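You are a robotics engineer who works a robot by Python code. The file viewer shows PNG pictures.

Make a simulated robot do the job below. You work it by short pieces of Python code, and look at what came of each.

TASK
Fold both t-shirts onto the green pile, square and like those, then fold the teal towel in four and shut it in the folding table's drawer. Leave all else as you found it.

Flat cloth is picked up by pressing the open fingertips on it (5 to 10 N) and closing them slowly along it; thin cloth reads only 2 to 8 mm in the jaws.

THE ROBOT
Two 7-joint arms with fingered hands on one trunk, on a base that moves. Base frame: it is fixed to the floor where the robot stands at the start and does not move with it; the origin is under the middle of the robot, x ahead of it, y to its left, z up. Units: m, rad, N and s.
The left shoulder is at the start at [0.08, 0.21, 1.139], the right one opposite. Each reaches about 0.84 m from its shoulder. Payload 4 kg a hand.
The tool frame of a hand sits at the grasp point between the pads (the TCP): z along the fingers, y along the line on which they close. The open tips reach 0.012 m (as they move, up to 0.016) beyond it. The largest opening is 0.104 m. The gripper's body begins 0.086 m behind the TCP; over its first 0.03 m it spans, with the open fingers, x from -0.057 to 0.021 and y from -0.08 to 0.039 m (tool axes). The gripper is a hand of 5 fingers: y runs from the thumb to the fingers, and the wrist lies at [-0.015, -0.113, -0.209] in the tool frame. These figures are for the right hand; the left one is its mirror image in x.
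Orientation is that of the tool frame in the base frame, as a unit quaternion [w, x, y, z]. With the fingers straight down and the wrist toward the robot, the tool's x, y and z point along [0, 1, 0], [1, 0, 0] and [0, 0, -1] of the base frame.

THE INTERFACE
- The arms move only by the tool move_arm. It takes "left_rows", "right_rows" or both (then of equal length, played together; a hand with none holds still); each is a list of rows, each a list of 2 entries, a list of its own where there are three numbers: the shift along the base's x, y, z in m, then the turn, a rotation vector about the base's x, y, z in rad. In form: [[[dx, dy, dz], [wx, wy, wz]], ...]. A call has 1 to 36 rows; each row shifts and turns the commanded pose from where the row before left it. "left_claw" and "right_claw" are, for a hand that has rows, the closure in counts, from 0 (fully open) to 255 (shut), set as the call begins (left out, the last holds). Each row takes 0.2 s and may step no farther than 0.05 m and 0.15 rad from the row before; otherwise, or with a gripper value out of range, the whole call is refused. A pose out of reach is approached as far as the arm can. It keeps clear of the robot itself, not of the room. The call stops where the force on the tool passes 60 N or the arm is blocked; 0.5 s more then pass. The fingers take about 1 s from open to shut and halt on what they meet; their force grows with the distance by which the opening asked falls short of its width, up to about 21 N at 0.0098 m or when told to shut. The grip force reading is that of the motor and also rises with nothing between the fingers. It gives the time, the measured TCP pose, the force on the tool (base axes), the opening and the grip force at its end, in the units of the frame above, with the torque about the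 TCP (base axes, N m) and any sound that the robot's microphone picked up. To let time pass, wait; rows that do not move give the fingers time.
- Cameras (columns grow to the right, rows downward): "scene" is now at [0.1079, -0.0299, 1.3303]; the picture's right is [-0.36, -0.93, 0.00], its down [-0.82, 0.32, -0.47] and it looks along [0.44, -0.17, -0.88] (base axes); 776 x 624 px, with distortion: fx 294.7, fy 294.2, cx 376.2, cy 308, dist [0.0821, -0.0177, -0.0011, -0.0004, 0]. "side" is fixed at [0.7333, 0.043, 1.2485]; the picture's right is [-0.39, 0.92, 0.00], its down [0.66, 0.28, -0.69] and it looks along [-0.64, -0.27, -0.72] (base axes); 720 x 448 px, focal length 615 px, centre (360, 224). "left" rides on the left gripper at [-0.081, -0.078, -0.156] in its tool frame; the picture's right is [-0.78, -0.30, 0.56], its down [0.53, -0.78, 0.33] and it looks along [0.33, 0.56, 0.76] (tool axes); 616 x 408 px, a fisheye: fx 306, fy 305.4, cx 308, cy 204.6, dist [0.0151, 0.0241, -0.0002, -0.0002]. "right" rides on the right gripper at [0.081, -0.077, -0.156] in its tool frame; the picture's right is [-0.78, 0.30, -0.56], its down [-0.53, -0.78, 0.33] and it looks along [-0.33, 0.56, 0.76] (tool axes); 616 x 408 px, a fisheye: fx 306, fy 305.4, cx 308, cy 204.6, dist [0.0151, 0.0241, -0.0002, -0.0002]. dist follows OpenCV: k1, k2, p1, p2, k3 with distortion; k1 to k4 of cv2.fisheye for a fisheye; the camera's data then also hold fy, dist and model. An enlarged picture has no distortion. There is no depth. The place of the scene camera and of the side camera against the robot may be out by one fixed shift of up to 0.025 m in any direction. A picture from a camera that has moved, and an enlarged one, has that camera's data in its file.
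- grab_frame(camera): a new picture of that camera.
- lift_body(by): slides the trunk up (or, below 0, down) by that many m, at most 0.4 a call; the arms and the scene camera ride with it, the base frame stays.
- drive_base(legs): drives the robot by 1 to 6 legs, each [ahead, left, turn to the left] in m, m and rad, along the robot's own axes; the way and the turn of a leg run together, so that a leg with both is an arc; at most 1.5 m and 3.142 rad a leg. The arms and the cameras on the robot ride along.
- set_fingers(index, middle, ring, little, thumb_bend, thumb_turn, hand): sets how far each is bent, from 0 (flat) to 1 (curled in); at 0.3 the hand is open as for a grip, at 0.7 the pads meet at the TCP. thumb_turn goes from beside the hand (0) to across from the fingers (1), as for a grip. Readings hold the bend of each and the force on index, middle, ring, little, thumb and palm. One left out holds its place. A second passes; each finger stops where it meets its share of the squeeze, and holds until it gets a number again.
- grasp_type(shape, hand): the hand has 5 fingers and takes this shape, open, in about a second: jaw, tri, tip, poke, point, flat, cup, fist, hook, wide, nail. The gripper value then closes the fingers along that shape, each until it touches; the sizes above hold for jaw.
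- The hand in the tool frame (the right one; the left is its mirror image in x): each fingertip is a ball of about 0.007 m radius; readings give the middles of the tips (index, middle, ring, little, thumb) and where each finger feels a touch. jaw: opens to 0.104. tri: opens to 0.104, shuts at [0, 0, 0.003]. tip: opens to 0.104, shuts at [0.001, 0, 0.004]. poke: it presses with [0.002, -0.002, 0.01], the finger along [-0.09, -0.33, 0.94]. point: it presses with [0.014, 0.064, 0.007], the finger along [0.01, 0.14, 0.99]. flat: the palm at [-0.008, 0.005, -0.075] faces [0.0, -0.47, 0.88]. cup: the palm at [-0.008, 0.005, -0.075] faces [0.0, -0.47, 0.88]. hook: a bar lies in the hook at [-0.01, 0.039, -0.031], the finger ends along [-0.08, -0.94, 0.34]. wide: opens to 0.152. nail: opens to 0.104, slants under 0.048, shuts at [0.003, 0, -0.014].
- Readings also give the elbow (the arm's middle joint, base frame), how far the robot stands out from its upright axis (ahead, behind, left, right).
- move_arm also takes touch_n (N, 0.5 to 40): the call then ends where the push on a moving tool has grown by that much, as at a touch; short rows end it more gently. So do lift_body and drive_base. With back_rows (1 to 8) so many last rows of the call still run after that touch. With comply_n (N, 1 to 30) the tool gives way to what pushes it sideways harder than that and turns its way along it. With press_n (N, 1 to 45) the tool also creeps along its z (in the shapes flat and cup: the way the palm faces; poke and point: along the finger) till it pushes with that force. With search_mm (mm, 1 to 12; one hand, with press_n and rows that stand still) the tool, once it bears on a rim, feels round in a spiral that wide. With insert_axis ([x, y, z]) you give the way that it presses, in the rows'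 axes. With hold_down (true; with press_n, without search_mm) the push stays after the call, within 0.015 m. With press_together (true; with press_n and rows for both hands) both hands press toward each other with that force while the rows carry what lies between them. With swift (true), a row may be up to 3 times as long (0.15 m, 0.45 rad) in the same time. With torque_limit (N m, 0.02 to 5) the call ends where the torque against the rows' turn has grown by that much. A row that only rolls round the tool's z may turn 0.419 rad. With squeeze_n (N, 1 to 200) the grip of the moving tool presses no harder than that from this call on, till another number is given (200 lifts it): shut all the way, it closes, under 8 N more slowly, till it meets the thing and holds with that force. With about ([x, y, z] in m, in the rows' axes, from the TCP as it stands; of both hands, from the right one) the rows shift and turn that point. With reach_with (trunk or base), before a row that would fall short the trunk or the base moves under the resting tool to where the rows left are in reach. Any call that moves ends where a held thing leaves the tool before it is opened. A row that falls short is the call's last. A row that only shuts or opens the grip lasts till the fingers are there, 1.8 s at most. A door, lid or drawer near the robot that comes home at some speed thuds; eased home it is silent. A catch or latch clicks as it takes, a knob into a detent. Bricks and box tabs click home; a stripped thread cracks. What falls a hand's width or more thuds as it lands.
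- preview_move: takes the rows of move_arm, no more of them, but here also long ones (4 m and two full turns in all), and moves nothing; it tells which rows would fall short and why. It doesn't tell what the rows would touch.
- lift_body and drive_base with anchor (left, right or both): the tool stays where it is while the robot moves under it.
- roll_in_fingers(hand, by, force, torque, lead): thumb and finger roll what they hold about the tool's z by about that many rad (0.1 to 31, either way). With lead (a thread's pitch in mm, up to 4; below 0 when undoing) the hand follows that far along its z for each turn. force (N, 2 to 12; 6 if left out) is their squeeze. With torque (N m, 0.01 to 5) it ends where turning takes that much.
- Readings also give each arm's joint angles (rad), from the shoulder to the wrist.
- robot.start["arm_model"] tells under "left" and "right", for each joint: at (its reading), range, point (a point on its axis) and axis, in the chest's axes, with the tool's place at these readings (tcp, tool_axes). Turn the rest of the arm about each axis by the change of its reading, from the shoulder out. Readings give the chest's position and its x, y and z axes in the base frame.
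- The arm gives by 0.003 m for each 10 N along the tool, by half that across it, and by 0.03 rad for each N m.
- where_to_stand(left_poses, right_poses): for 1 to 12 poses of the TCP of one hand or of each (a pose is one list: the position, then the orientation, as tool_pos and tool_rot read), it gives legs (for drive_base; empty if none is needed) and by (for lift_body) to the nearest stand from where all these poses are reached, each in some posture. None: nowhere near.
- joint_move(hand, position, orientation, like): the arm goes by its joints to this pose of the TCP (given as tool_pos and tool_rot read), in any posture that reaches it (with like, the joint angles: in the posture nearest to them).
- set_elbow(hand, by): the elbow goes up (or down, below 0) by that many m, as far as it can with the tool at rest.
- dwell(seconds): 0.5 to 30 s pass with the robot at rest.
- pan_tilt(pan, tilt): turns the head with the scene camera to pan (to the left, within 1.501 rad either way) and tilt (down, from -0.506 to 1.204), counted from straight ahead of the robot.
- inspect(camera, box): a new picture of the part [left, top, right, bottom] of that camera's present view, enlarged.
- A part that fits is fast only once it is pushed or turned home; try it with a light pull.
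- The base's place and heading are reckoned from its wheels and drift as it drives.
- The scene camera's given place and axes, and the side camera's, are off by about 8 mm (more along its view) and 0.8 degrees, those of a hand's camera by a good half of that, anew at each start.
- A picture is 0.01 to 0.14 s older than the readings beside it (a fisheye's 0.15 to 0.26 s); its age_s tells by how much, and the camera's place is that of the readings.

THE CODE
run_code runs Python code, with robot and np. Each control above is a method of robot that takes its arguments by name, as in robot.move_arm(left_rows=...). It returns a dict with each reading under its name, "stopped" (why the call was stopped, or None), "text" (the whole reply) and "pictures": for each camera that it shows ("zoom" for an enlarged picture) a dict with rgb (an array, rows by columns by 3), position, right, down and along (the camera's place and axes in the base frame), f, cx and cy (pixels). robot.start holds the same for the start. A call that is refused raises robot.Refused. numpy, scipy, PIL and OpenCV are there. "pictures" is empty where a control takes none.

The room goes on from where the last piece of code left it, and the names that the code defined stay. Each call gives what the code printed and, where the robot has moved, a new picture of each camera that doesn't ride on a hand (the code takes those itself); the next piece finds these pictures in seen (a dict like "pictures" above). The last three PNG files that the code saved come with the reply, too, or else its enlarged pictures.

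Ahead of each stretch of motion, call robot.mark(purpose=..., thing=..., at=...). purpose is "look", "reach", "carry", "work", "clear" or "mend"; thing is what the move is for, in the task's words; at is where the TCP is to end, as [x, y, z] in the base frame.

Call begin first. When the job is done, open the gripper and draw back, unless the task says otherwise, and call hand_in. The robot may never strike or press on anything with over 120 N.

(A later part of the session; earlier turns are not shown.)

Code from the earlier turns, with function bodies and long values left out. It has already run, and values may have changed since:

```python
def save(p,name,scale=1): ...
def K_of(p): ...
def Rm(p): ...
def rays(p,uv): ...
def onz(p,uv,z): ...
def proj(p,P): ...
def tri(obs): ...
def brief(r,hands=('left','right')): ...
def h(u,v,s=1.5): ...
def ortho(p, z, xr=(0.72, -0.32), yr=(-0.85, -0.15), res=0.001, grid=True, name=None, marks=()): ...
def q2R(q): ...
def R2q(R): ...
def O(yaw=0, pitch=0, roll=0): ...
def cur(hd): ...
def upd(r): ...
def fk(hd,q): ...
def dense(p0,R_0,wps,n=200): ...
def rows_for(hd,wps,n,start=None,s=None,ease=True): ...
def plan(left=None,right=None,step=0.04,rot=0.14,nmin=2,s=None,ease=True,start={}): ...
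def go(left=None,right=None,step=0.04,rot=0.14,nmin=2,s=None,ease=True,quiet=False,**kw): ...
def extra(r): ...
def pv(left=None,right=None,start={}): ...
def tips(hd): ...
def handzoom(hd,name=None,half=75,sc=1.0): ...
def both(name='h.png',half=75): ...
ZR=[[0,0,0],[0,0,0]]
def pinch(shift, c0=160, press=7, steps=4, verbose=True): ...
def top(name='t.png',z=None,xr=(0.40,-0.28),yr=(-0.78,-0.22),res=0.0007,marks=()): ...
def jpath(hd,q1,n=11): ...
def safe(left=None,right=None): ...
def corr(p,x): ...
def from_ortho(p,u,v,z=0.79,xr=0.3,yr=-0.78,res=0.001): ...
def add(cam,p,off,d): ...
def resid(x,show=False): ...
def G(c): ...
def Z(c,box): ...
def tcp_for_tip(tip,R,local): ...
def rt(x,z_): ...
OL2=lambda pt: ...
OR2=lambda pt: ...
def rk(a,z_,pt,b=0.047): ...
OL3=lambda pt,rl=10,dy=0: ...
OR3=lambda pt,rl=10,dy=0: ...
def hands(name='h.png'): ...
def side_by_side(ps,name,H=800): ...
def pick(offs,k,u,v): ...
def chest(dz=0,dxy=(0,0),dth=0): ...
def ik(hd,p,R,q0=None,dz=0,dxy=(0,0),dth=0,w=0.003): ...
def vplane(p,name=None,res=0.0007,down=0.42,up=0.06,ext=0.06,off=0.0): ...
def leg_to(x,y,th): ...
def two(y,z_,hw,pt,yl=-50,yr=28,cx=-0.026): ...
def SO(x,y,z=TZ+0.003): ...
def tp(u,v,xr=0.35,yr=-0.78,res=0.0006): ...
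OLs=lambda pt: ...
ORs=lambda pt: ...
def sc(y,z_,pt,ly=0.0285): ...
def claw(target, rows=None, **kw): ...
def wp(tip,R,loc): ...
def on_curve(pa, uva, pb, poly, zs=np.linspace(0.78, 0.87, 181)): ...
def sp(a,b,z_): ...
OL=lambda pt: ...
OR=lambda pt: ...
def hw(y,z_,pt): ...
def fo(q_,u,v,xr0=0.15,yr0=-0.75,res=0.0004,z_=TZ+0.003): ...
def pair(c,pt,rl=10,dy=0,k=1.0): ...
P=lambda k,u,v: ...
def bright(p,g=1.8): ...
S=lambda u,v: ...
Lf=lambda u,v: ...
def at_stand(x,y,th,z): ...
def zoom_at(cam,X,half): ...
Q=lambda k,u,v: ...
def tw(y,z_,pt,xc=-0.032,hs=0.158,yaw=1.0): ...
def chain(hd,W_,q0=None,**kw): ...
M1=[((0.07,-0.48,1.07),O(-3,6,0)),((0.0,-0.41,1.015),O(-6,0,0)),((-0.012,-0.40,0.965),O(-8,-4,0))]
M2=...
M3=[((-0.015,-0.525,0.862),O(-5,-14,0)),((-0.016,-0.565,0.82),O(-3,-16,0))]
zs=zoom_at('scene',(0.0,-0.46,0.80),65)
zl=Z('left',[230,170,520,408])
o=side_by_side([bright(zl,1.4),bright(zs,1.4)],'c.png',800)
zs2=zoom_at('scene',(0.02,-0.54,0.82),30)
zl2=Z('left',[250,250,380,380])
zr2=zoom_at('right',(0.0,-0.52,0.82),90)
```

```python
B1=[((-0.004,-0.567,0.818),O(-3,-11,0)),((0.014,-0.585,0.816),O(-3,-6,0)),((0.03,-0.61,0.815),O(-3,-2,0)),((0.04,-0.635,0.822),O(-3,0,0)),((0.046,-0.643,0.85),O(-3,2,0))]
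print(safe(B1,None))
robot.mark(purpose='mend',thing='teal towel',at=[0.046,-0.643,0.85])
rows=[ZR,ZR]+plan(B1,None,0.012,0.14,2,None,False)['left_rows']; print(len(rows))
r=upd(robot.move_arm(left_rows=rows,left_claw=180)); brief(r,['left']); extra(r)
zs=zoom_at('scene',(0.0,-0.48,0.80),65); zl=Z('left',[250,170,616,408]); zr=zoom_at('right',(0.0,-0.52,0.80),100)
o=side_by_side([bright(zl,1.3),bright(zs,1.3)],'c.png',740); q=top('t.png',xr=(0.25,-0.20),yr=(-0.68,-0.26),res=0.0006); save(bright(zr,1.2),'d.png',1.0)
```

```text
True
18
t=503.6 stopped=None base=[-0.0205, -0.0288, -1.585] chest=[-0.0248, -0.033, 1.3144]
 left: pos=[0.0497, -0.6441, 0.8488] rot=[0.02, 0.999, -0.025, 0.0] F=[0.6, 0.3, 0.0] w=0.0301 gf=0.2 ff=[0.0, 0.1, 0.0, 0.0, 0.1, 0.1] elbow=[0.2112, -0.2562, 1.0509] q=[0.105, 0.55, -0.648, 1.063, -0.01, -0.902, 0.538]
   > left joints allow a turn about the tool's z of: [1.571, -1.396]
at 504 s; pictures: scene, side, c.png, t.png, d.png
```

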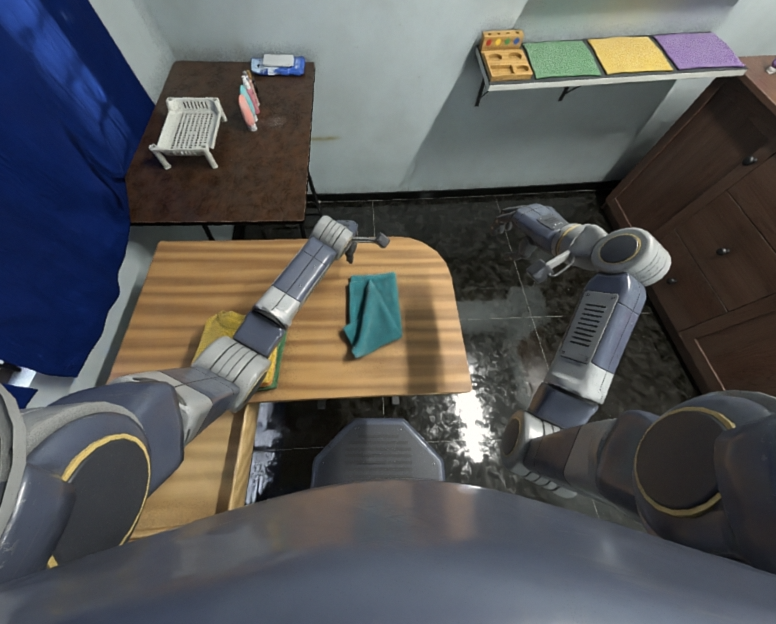

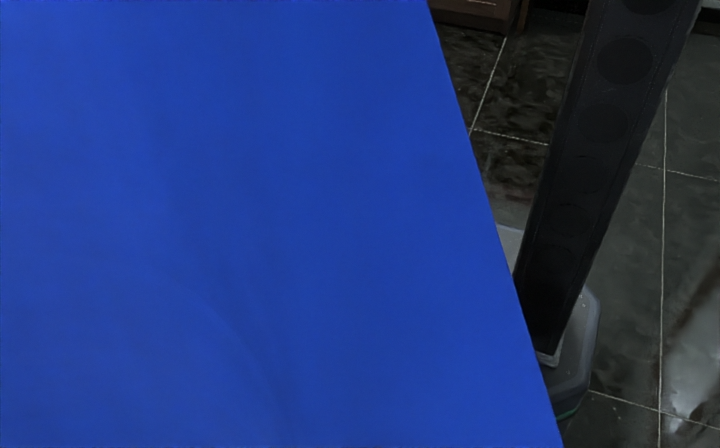

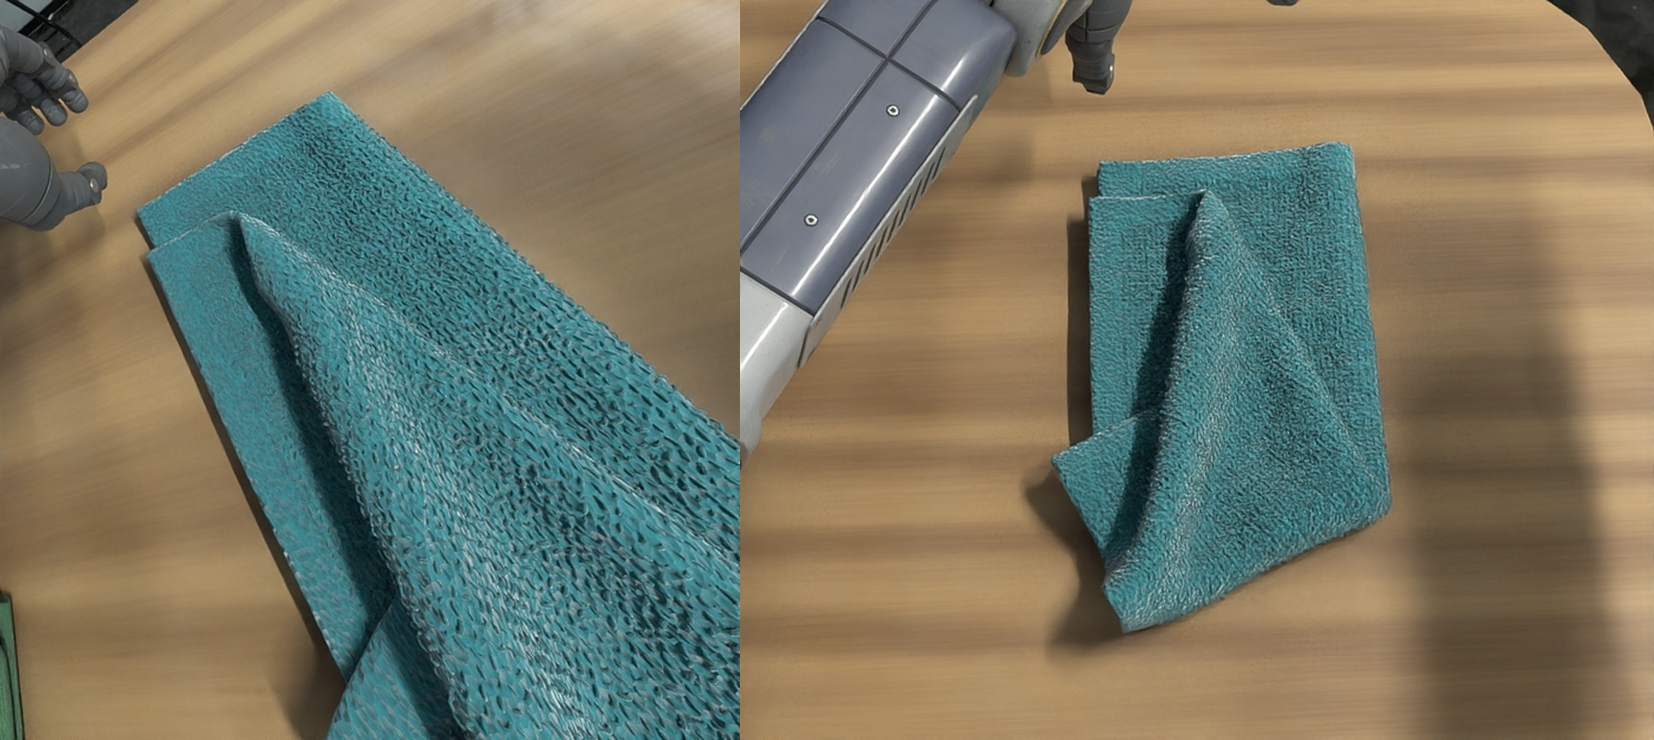

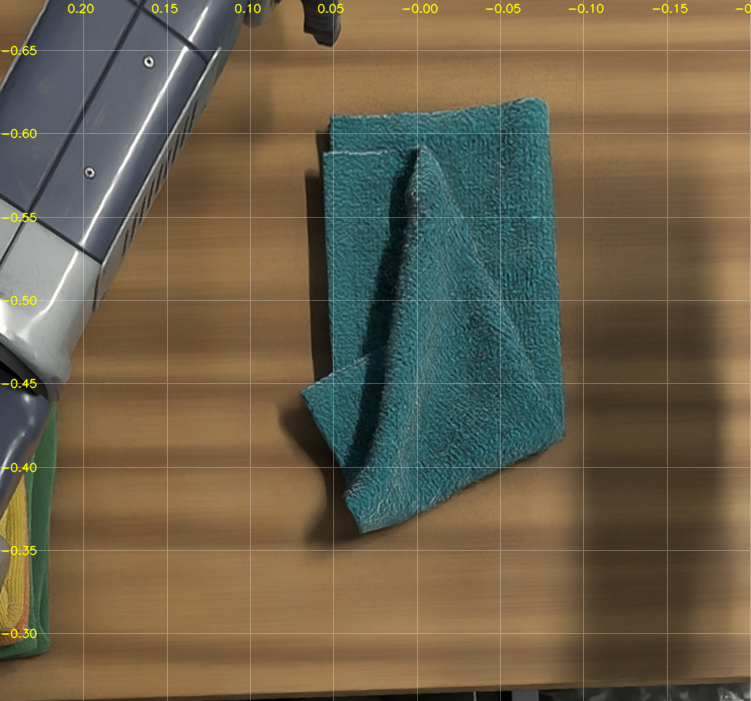

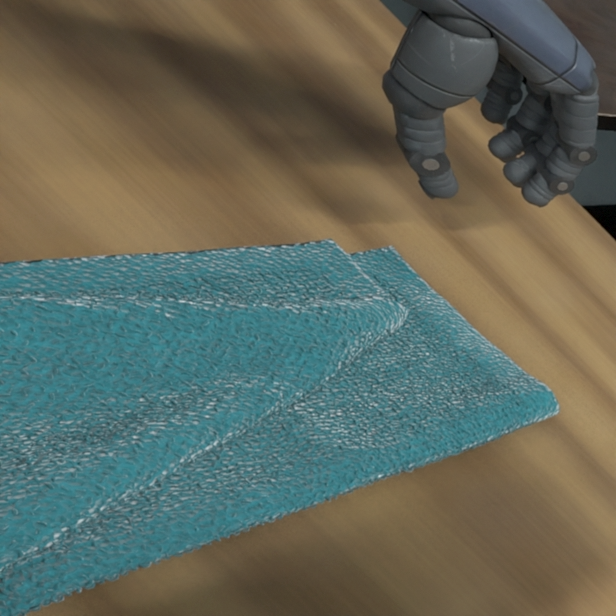

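```python
L=[((0.075,-0.56,0.885),O(15,-8,0)),((0.075,-0.46,0.86),O(42,-22,0))]
rest=[((0.066,-0.44,0.81),O(42,-25,0)),((0.03,-0.52,0.90),O(40,-15,0)),((0.0,-0.555,0.90),O(35,-15,0)),((0.045,-0.595,0.815),O(35,-22,0))]
print(safe(L+rest,None)); chain('left',L+rest)
zs=zoom_at('scene',(0.05,-0.42,0.80),26); save(bright(zs,1.3),'a.png',1.2)
```

```text
True
left [ 0.075 -0.56   0.885] [ 0.13  0.42 -0.6   1.4  -0.1  -1.38  0.75] 0.0 [ 0.21 -0.22  1.03] [ 0.07 -0.48  1.11]
left [ 0.075 -0.46   0.86 ] [ 0.1   0.25 -0.54  1.55 -0.11 -1.66  1.16] 0.0 [ 0.2  -0.17  1.02] [ 0.07 -0.43  1.1 ]
left [ 0.066 -0.44   0.81 ] [ 0.1   0.18 -0.54  1.45 -0.1  -1.53  1.18] 0.0 [ 0.2  -0.15  1.02] [ 0.07 -0.42  1.05]
left [ 0.03 -0.52  0.9 ] [-0.07  0.5  -0.56  1.38 -0.11 -1.71  1.28] 0.0 [ 0.18 -0.24  1.04] [ 0.01 -0.47  1.13]
left [ 0.    -0.555  0.9  ] [-0.15  0.63 -0.55  1.19 -0.05 -1.62  1.25] 0.0 [ 0.17 -0.28  1.06] [-0.02 -0.5   1.13]
left [ 0.045 -0.595  0.815] [-0.09  0.71 -0.48  0.77  0.07 -1.3   1.1 ] 0.0001 [ 0.17 -0.3   1.07] [ 0.04 -0.56  1.05]
at 504 s; pictures: scene, side, a.png
```

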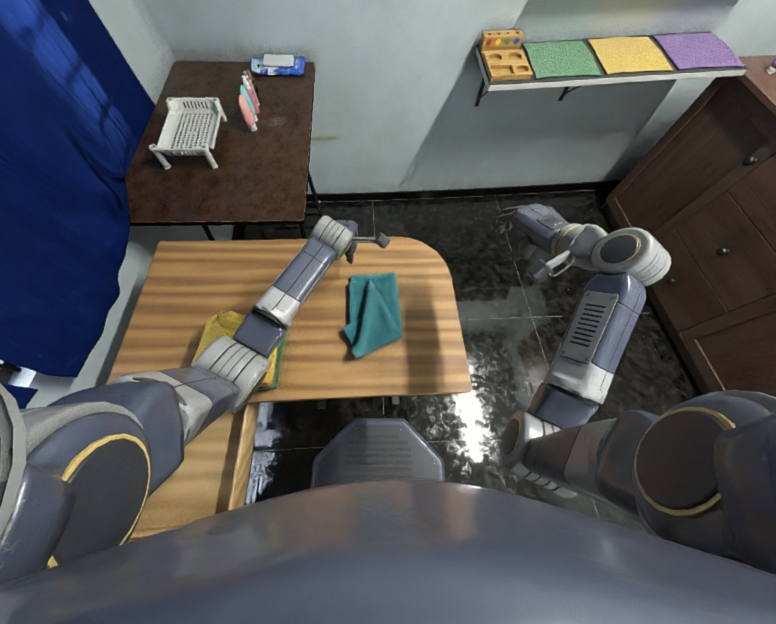

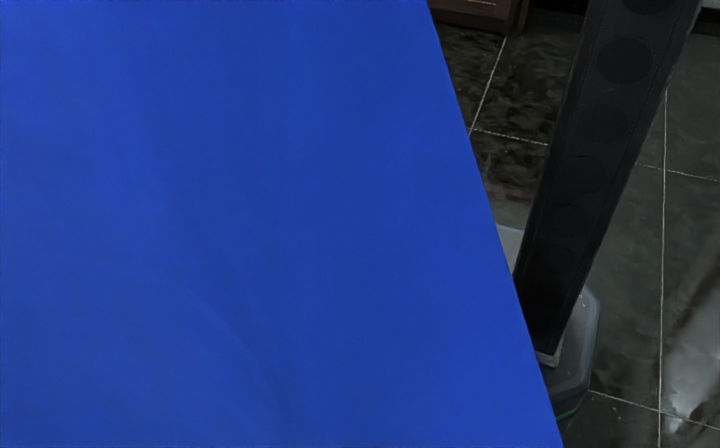

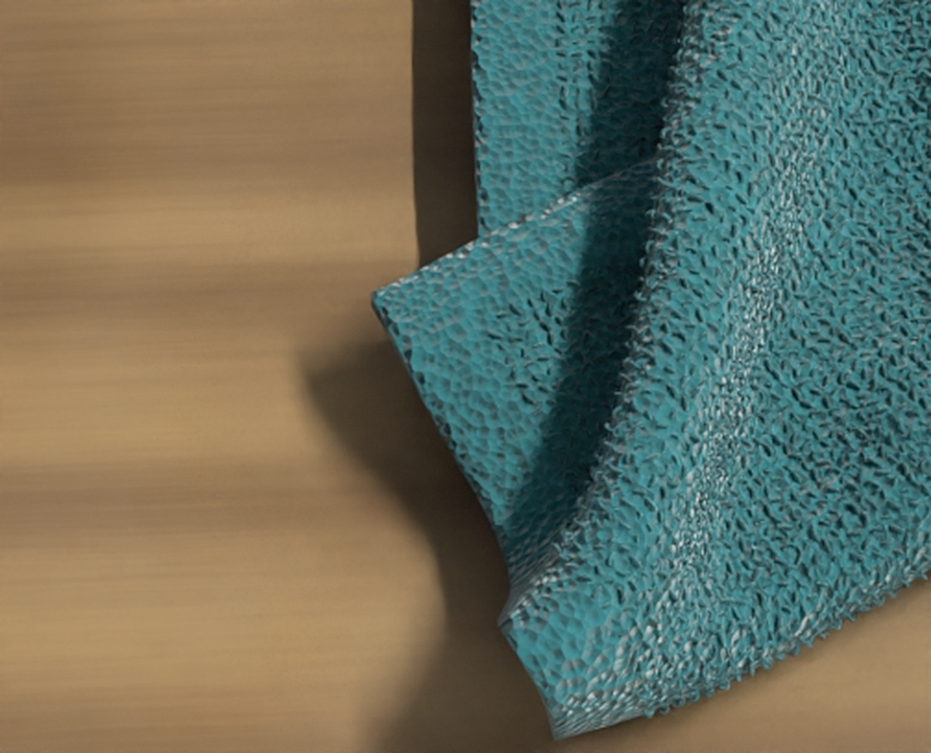

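```python
L=[((0.075,-0.56,0.875),O(15,-8,0)),((0.08,-0.458,0.855),O(42,-25,0))]
robot.mark(purpose='mend',thing='teal towel',at=[0.08,-0.458,0.855])
zs_prev=zs
r=go(L,None,step=0.035,left_claw=170)
zl=zoom_at('left',(0.055,-0.43,0.805),70)
o=side_by_side([bright(zl,1.3),bright(zs_prev,1.3)],'c.png',800); print(tips('left').round(4))
```

```text
rows 9
t=506.0 stopped=None base=[-0.0205, -0.0288, -1.585] chest=[-0.0249, -0.0325, 1.3144]
 left: pos=[0.078, -0.4579, 0.8558] rot=[-0.202, 0.912, 0.348, -0.078] F=[0.6, 0.7, -0.2] w=0.0335 gf=0.0 ff=[0.0, 0.0, 0.0, 0.1, 0.0, 0.0] elbow=[0.196, -0.1682, 1.0183] q=[0.091, 0.244, -0.48, 1.538, -0.077, -1.66, 1.117]
   > left joints allow a turn about the tool's z of: [3.491, -0.698]
[[ 0.0872 -0.4768  0.8421]
 [ 0.0983 -0.4654  0.8417]
 [ 0.1132 -0.4569  0.8451]
 [ 0.1292 -0.4519  0.8564]
 [ 0.0616 -0.4401  0.8645]]
at 506 s; pictures: scene, side, c.png
```

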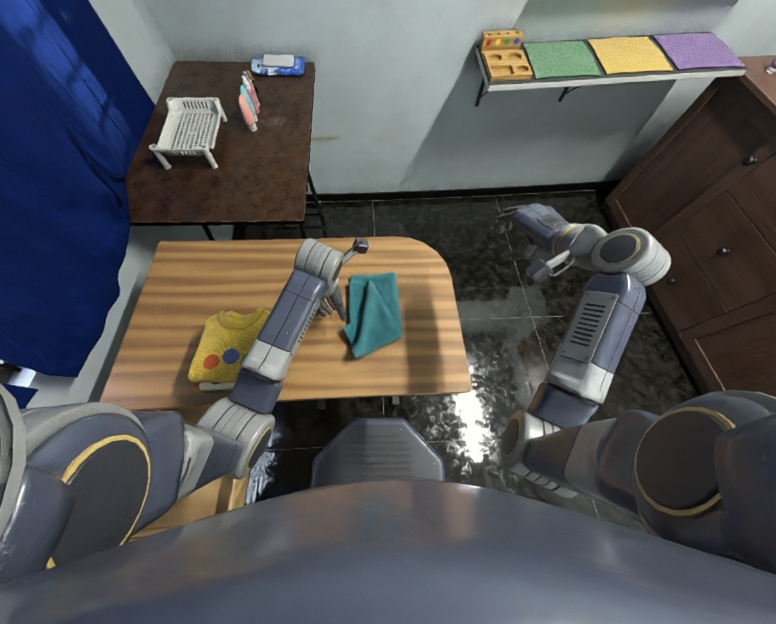

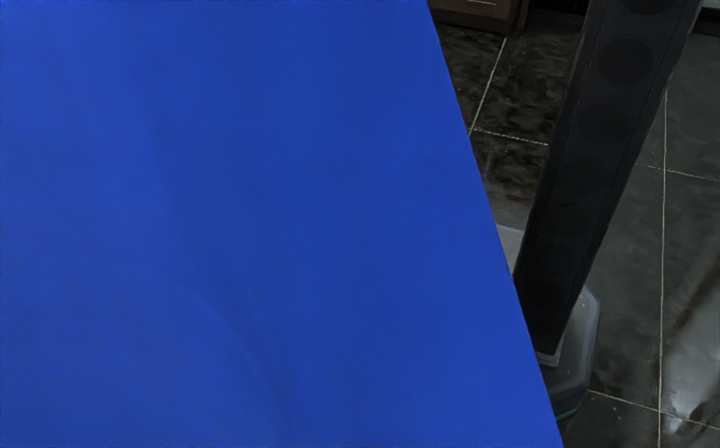

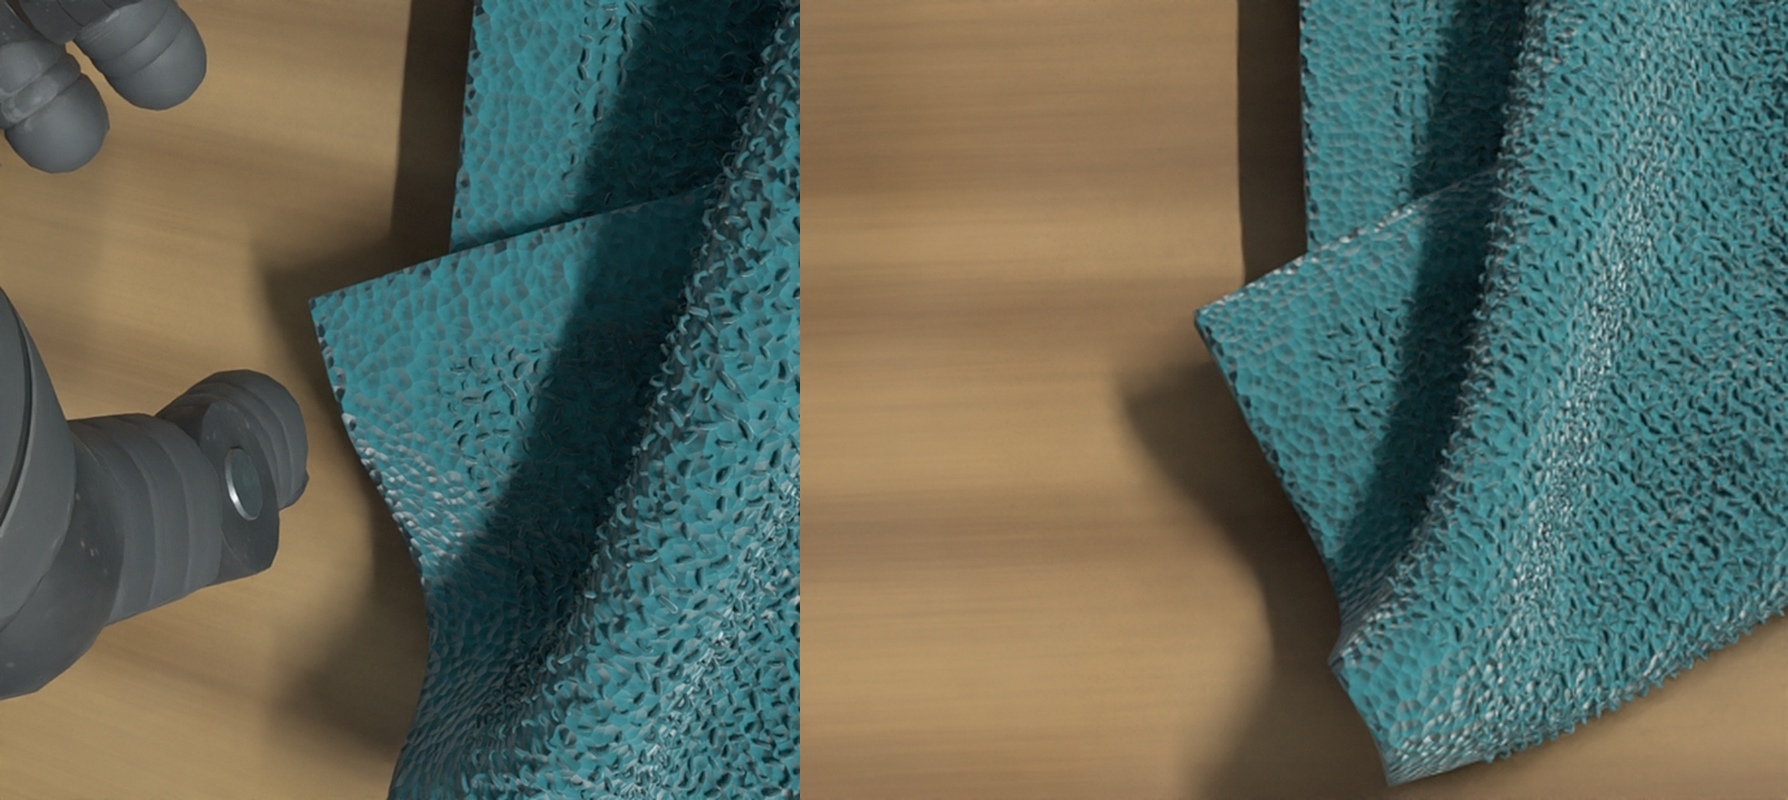

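```python
K,e=tri([(zl,pick(o,0,310,300)),(zs_prev,pick(o,1,1196,312))]); print('K',K.round(4),np.round(e,4))
for nm,a_ in (('K',(310,300)),('hem x low',(452,251)),('hem in',(700,190)),('long',(355,445)),('long2',(425,590)),('low edge',(462,120))):
    print(nm,[onz(zl,np.array([pick(o,0,*a_)]),z_)[0][:2].round(4).tolist() for z_ in (0.79,0.80,0.81)])
print('ridge',[onz(zl,np.array([pick(o,0,640,430)]),z_)[0][:2].round(4).tolist() for z_ in (0.81,0.825)])
print('shadowK',tri([(zl,pick(o,0,245,228)),(zs_prev,pick(o,1,1115,385))]))
```

```text
K [ 0.0664 -0.4364  0.8047] [0.0006 0.0006]
K [[0.0691, -0.4313], [0.0669, -0.4348], [0.0647, -0.4382]]
hem x low [[0.0479, -0.4454], [0.0466, -0.4482], [0.0453, -0.451]]
hem in [[0.0138, -0.4639], [0.0139, -0.4659], [0.014, -0.468]]
long [[0.0578, -0.4098], [0.0561, -0.4141], [0.0544, -0.4184]]
long2 [[0.0429, -0.3899], [0.0418, -0.3951], [0.0407, -0.4003]]
low edge [[0.0498, -0.4663], [0.0485, -0.4683], [0.0471, -0.4702]]
ridge [[0.0159, -0.4329], [0.016, -0.4384]]
shadowK (array([ 0.08505364, -0.43566174,  0.77502227]), [0.0009853970531211005, 0.0009853970531210642])
at 506 s; pictures: none, as the robot has not moved
```

```python
Rk=O(50,-40,0); IX=np.array([-0.006,0.0195,0.004]); IXc=np.array([-0.006,0.007,0.004])
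L=[wp((0.088,-0.471,0.812),O(48,-36,0),IX),wp((0.078,-0.461,0.795),Rk,IX),wp((0.061,-0.444,0.7935),Rk,IX)]
print([np.round(w_[0],4) for w_ in L]); print(safe(L+[wp((0.051,-0.436,0.804),Rk,IXc)],None)); chain('left',L)
robot.mark(purpose='mend',thing='teal towel',at=np.round(L[-1][0],3).tolist())
r=go(L[:2],None,step=0.02,left_claw=190,s=[0,.65,1]); print(tips('left').round(4))
if not r['stopped'] and abs(r['left_force'][2])<3:
    r=go(L[2:],None,step=0.008); print(tips('left').round(4))
zl=handzoom('left',half=70); zs=zoom_at('scene',(0.06,-0.43,0.80),26)
o=side_by_side([bright(zl,1.4),bright(zs,1.4)],'c.png',800)
```

```text
[array([ 0.082 , -0.4576,  0.8267]), array([ 0.0724, -0.4485,  0.8106]), array([ 0.0554, -0.4315,  0.8091])]
True
left [ 0.082 -0.458  0.827] [ 0.12  0.3  -0.4   1.37  0.1  -1.63  1.12] 0.0 [ 0.2  -0.18  1.02] [ 0.12 -0.47  1.06]
left [ 0.072 -0.448  0.811] [ 0.12  0.29 -0.38  1.31  0.15 -1.6   1.14] 0.0 [ 0.2  -0.18  1.02] [ 0.12 -0.47  1.04]
left [ 0.055 -0.431  0.809] [ 0.09  0.24 -0.4   1.36  0.14 -1.6   1.19] 0.0 [ 0.2  -0.17  1.02] [ 0.1  -0.45  1.04]
rows 3
t=507.0 stopped=None base=[-0.0205, -0.0288, -1.585] chest=[-0.025, -0.0325, 1.3144]
 left: pos=[0.0718, -0.4477, 0.8103] rot=[-0.31, 0.85, 0.401, -0.143] F=[-0.2, 0.1, 1.4] w=0.0265 gf=0.1 ff=[0.0, 0.0, 0.1, 0.0, 0.0, 0.0] elbow=[0.1985, -0.1761, 1.0246] q=[0.115, 0.281, -0.38, 1.319, 0.148, -1.606, 1.145]
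   > left joints allow a turn about the tool's z of: [2.443, -1.396]
[[ 0.0779 -0.46    0.7941]
 [ 0.0892 -0.4477  0.7936]
 [ 0.102  -0.437   0.7963]
 [ 0.1191 -0.4304  0.8056]
 [ 0.0586 -0.4366  0.8215]]
rows 4
t=508.3 stopped=None base=[-0.0205, -0.0288, -1.585] chest=[-0.025, -0.0325, 1.3144]
 left: pos=[0.0555, -0.432, 0.8087] rot=[-0.309, 0.853, 0.394, -0.146] F=[-0.2, 0.2, -0.4] w=0.0265 gf=0.1 ff=[0.1, 0.0, 0.1, 0.1, 0.0, 0.0] elbow=[0.1952, -0.1613, 1.0188] q=[0.087, 0.232, -0.396, 1.37, 0.138, -1.597, 1.182]
   > left joints allow a turn about the tool's z of: [2.618, -1.571]
[[ 0.0613 -0.4445  0.7925]
 [ 0.0727 -0.4323  0.7919]
 [ 0.0857 -0.4218  0.7944]
 [ 0.103  -0.4153  0.8035]
 [ 0.042  -0.4206  0.8201]]
at 508 s; pictures: scene, side, c.png
```

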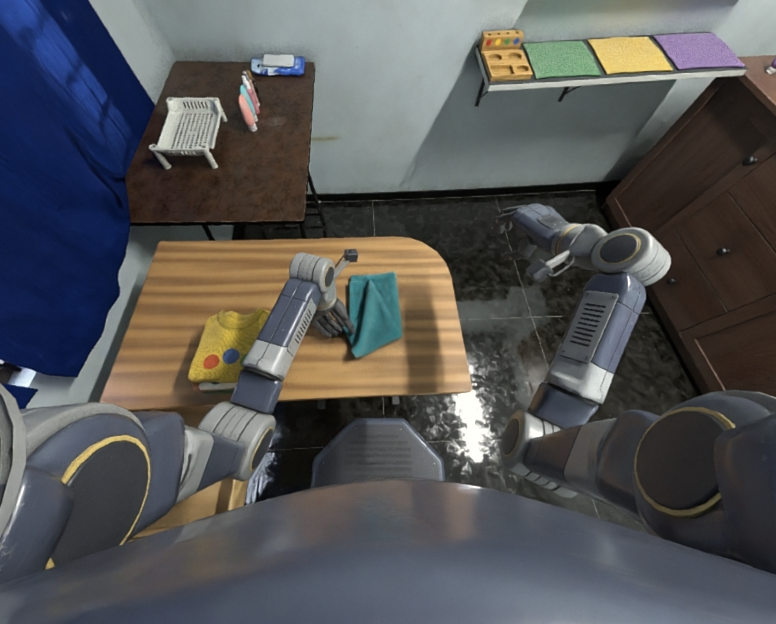

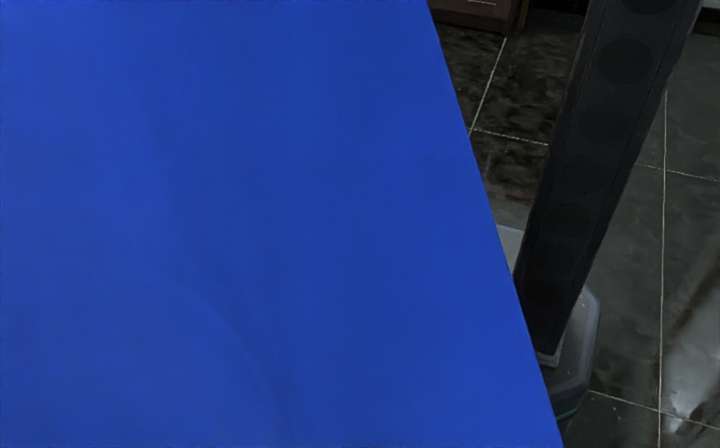

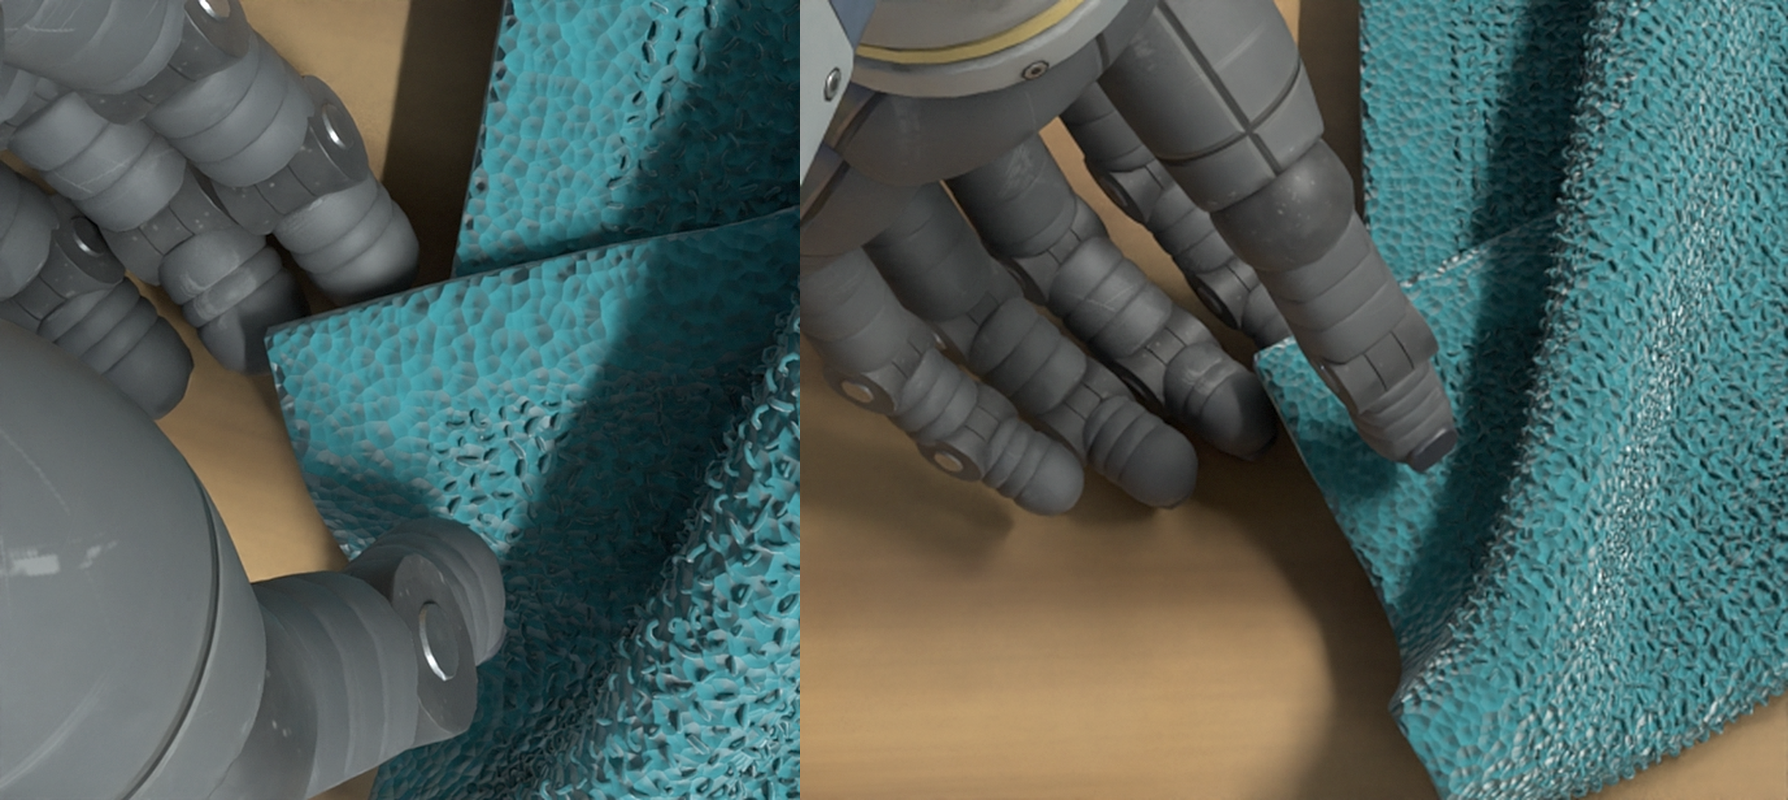

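```python
robot.mark(purpose='mend',thing='teal towel',at=[0.051,-0.427,0.812])
r=upd(robot.move_arm(left_rows=[[[-0.0015,0.0035,0],[0,0,0]],[[-0.0015,0.003,0.0005],[0,0,0]]]))
r=claw({'left':255},rows={'left':[[[-0.0005,-0.0005,0.002],[0,0,0]],[[-0.001,-0.0005,0.002],[0,0,0]],ZR]})
if r['left_grasp_force']<5: r=claw({'left':255})
brief(r,['left']); print(tips('left').round(4))
zl=handzoom('left',half=70); zs=zoom_at('scene',(0.06,-0.43,0.80),26)
o=side_by_side([bright(zl,1.4),bright(zs,1.4)],'c.png',800)
```

```text
t=511.1 stopped=None base=[-0.0205, -0.0288, -1.585] chest=[-0.0249, -0.0326, 1.3144]
 left: pos=[0.0519, -0.4264, 0.8138] rot=[-0.309, 0.852, 0.396, -0.146] F=[0.7, -0.1, 0.2] w=0.0 gf=20.7 ff=[0.1, 0.0, 0.0, 0.0, 0.0, 0.1] elbow=[0.198, -0.1584, 1.0169] q=[0.08, 0.22, -0.398, 1.398, 0.134, -1.614, 1.196]
[[ 0.0448 -0.4339  0.8088]
 [ 0.0584 -0.4149  0.8088]
 [ 0.0699 -0.4051  0.8142]
 [ 0.0865 -0.3986  0.8218]
 [ 0.0481 -0.4213  0.8157]]
at 511 s; pictures: scene, side, c.png
```

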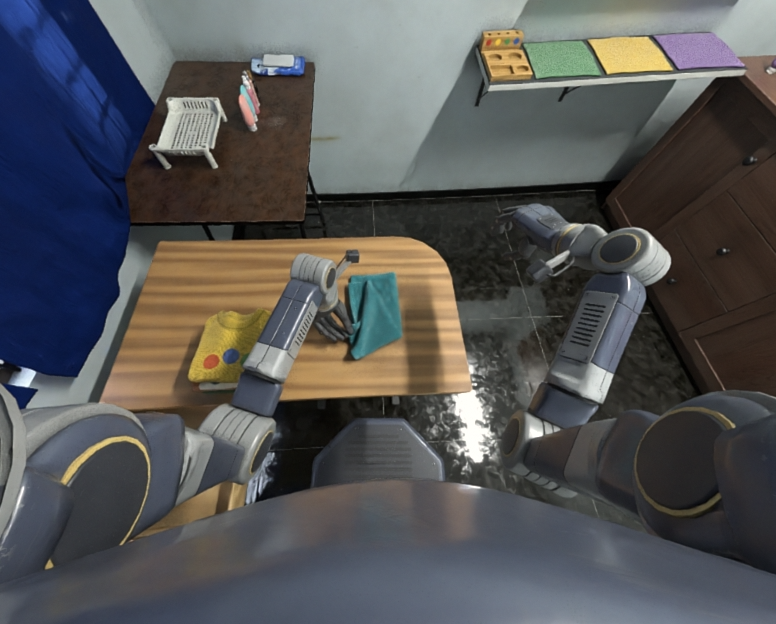

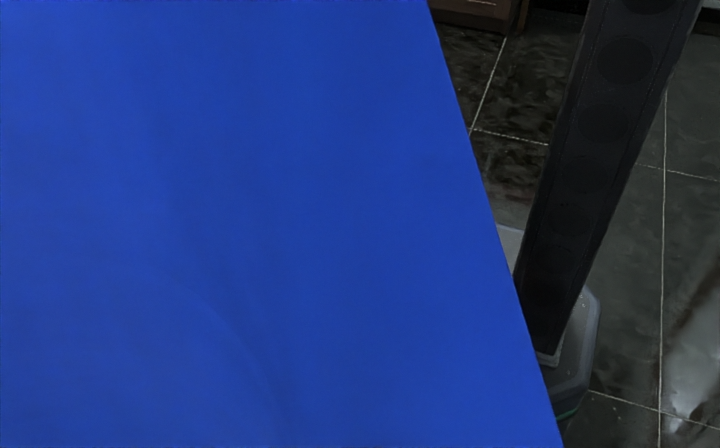

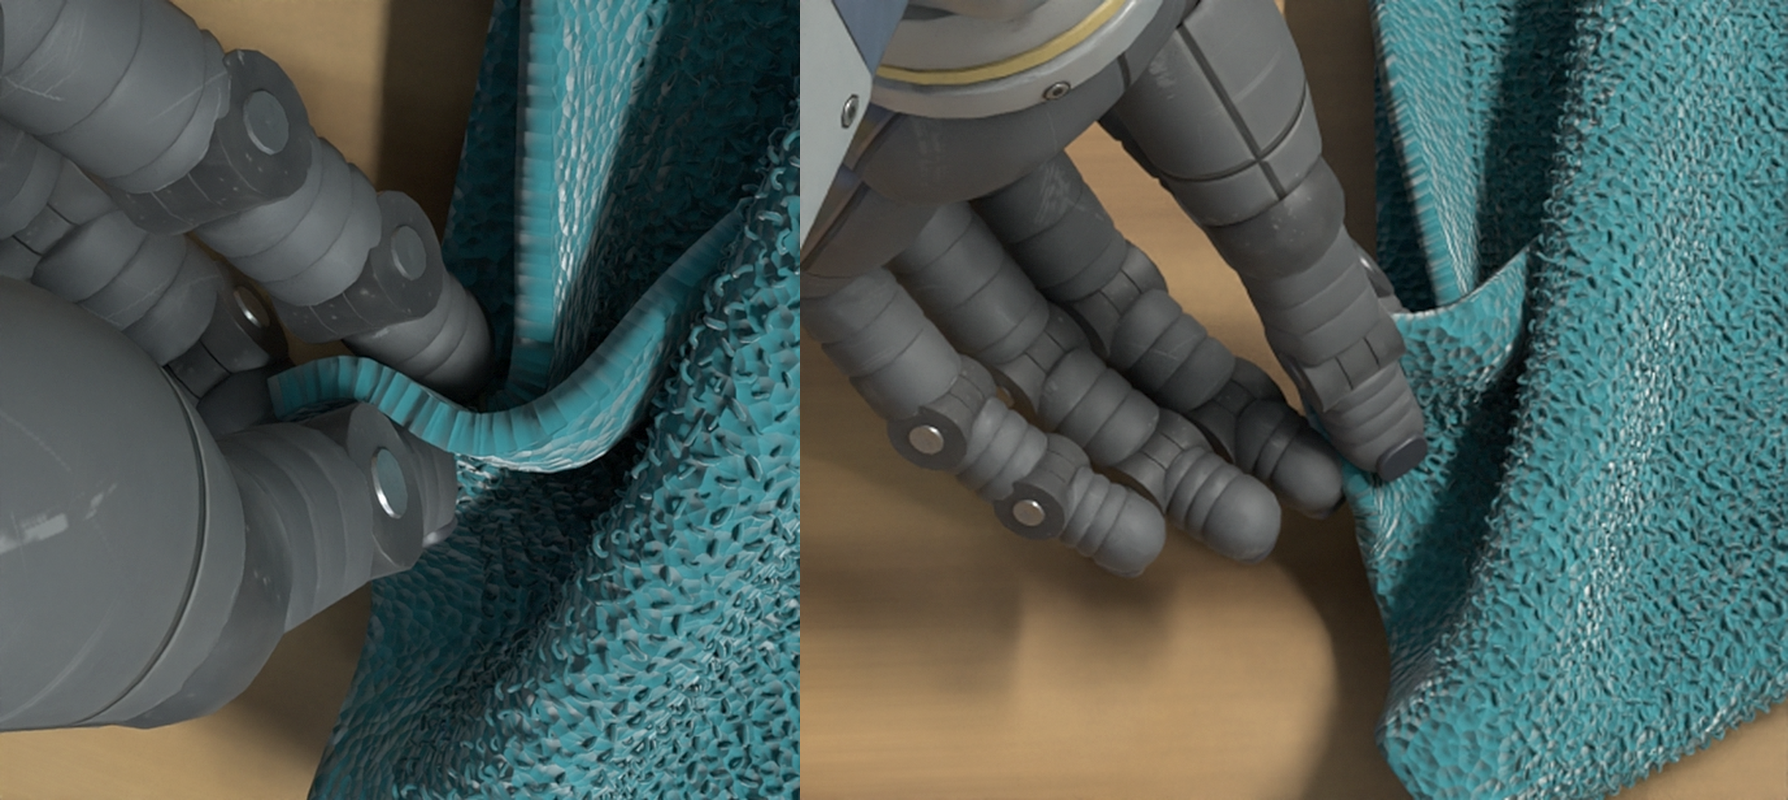

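```python
robot.mark(purpose='mend',thing='teal towel',at=[0.045,-0.595,0.815])
r=go([((0.062,-0.432,0.828),O(50,-38,0)),((0.062,-0.455,0.858),O(48,-32,0))],None,step=0.015)
zl=Z('left',[230,170,480,408]); zs=zoom_at('scene',(0.02,-0.47,0.81),55)
o=side_by_side([bright(zl,1.4),bright(zs,1.4)],'c.png',800)
```

```text
rows 5
t=512.7 stopped=None base=[-0.0205, -0.0288, -1.585] chest=[-0.025, -0.0327, 1.3144]
 left: pos=[0.0608, -0.4554, 0.8589] rot=[-0.254, 0.879, 0.388, -0.113] F=[0.2, 0.5, 0.4] w=0.0 gf=21.0 ff=[0.1, 0.0, 0.0, 0.0, 0.1, 0.1] elbow=[0.1946, -0.1798, 1.024] q=[0.056, 0.297, -0.424, 1.48, 0.045, -1.717, 1.206]
   > left joints allow a turn about the tool's z of: [3.142, -0.698]
at 513 s; pictures: scene, side, c.png
```

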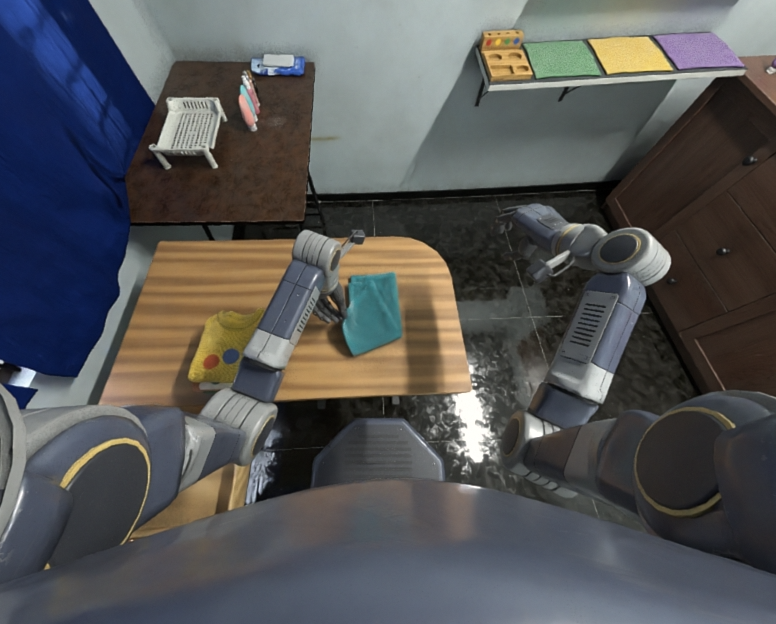

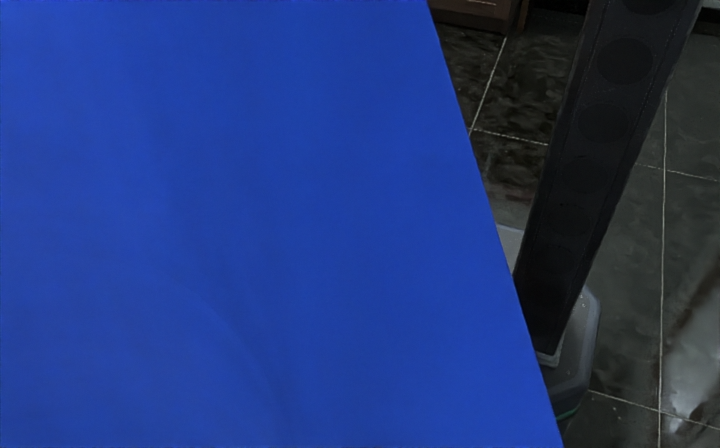

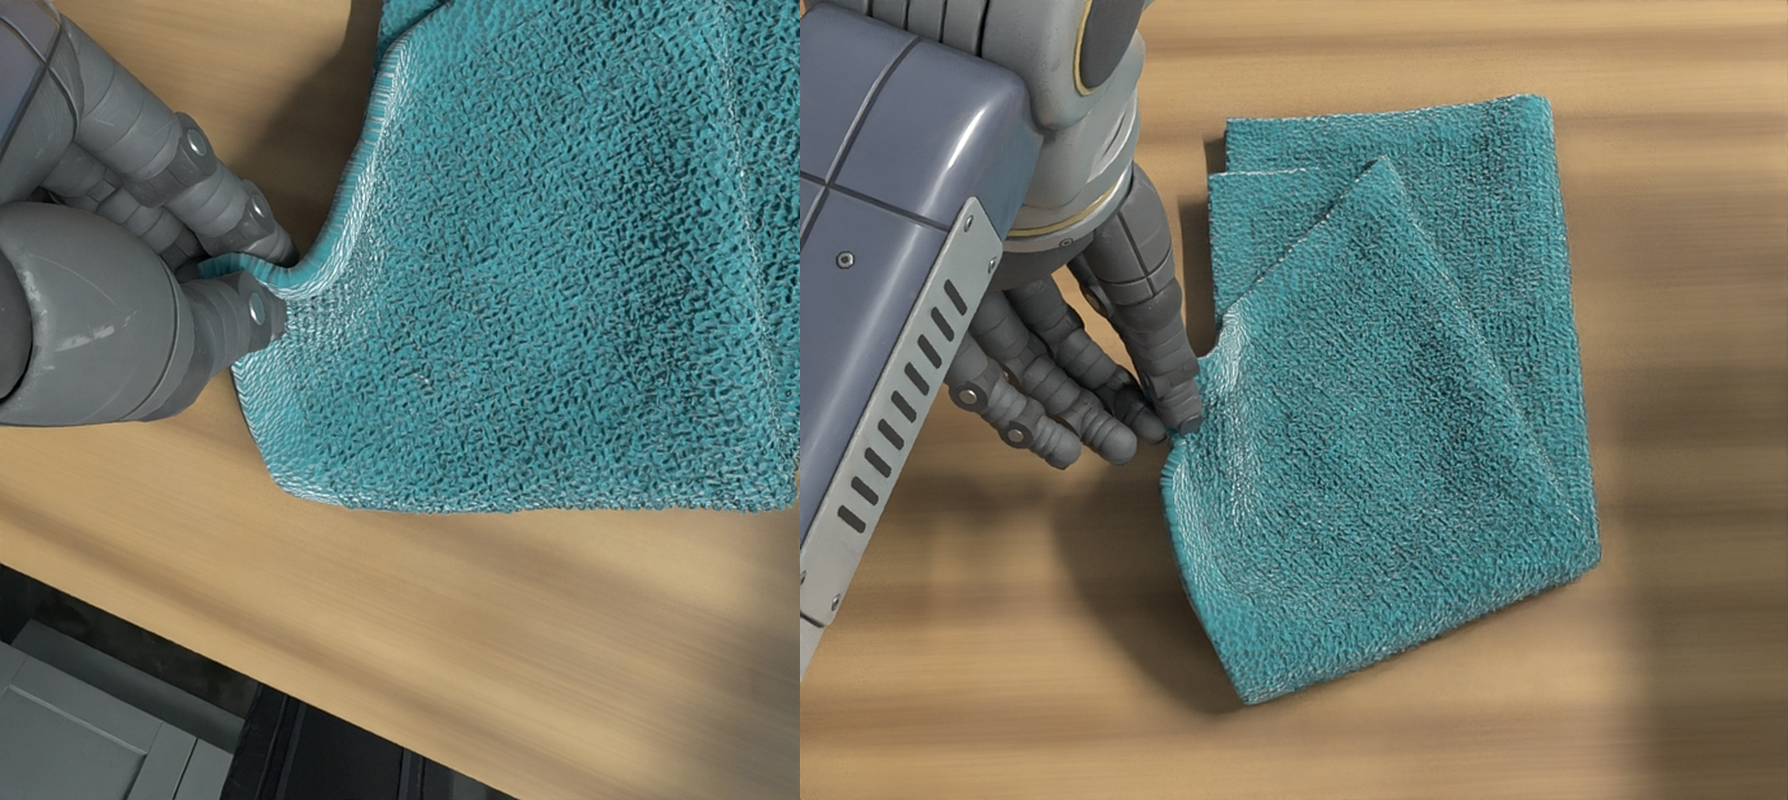

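```python
L=[((0.035,-0.50,0.893),O(42,-24,0)),((-0.005,-0.542,0.905),O(35,-18,0))]
if safe(L,None):
    r=go(L,None,step=0.018)
zl=Z('left',[230,150,616,408]); zs=zoom_at('scene',(0.0,-0.50,0.81),55); zr=zoom_at('right',(-0.02,-0.54,0.84),90)
o=side_by_side([bright(zl,1.3),bright(zs,1.4)],'c.png',720); save(bright(zr,1.2),'d.png',1.0)
```

```text
rows 8
t=514.9 stopped=None base=[-0.0205, -0.0288, -1.585] chest=[-0.0251, -0.033, 1.3145]
 left: pos=[-0.0059, -0.5419, 0.903] rot=[-0.147, 0.942, 0.298, -0.047] F=[0.2, 0.0, -0.1] w=0.0 gf=21.1 ff=[0.1, 0.0, 0.0, 0.1, 0.0, 0.1] elbow=[0.1728, -0.2742, 1.0589] q=[-0.134, 0.618, -0.56, 1.237, -0.007, -1.665, 1.251]
   > left joints allow a turn about the tool's z of: [2.618, -1.222]
at 515 s; pictures: scene, side, c.png, d.png
```

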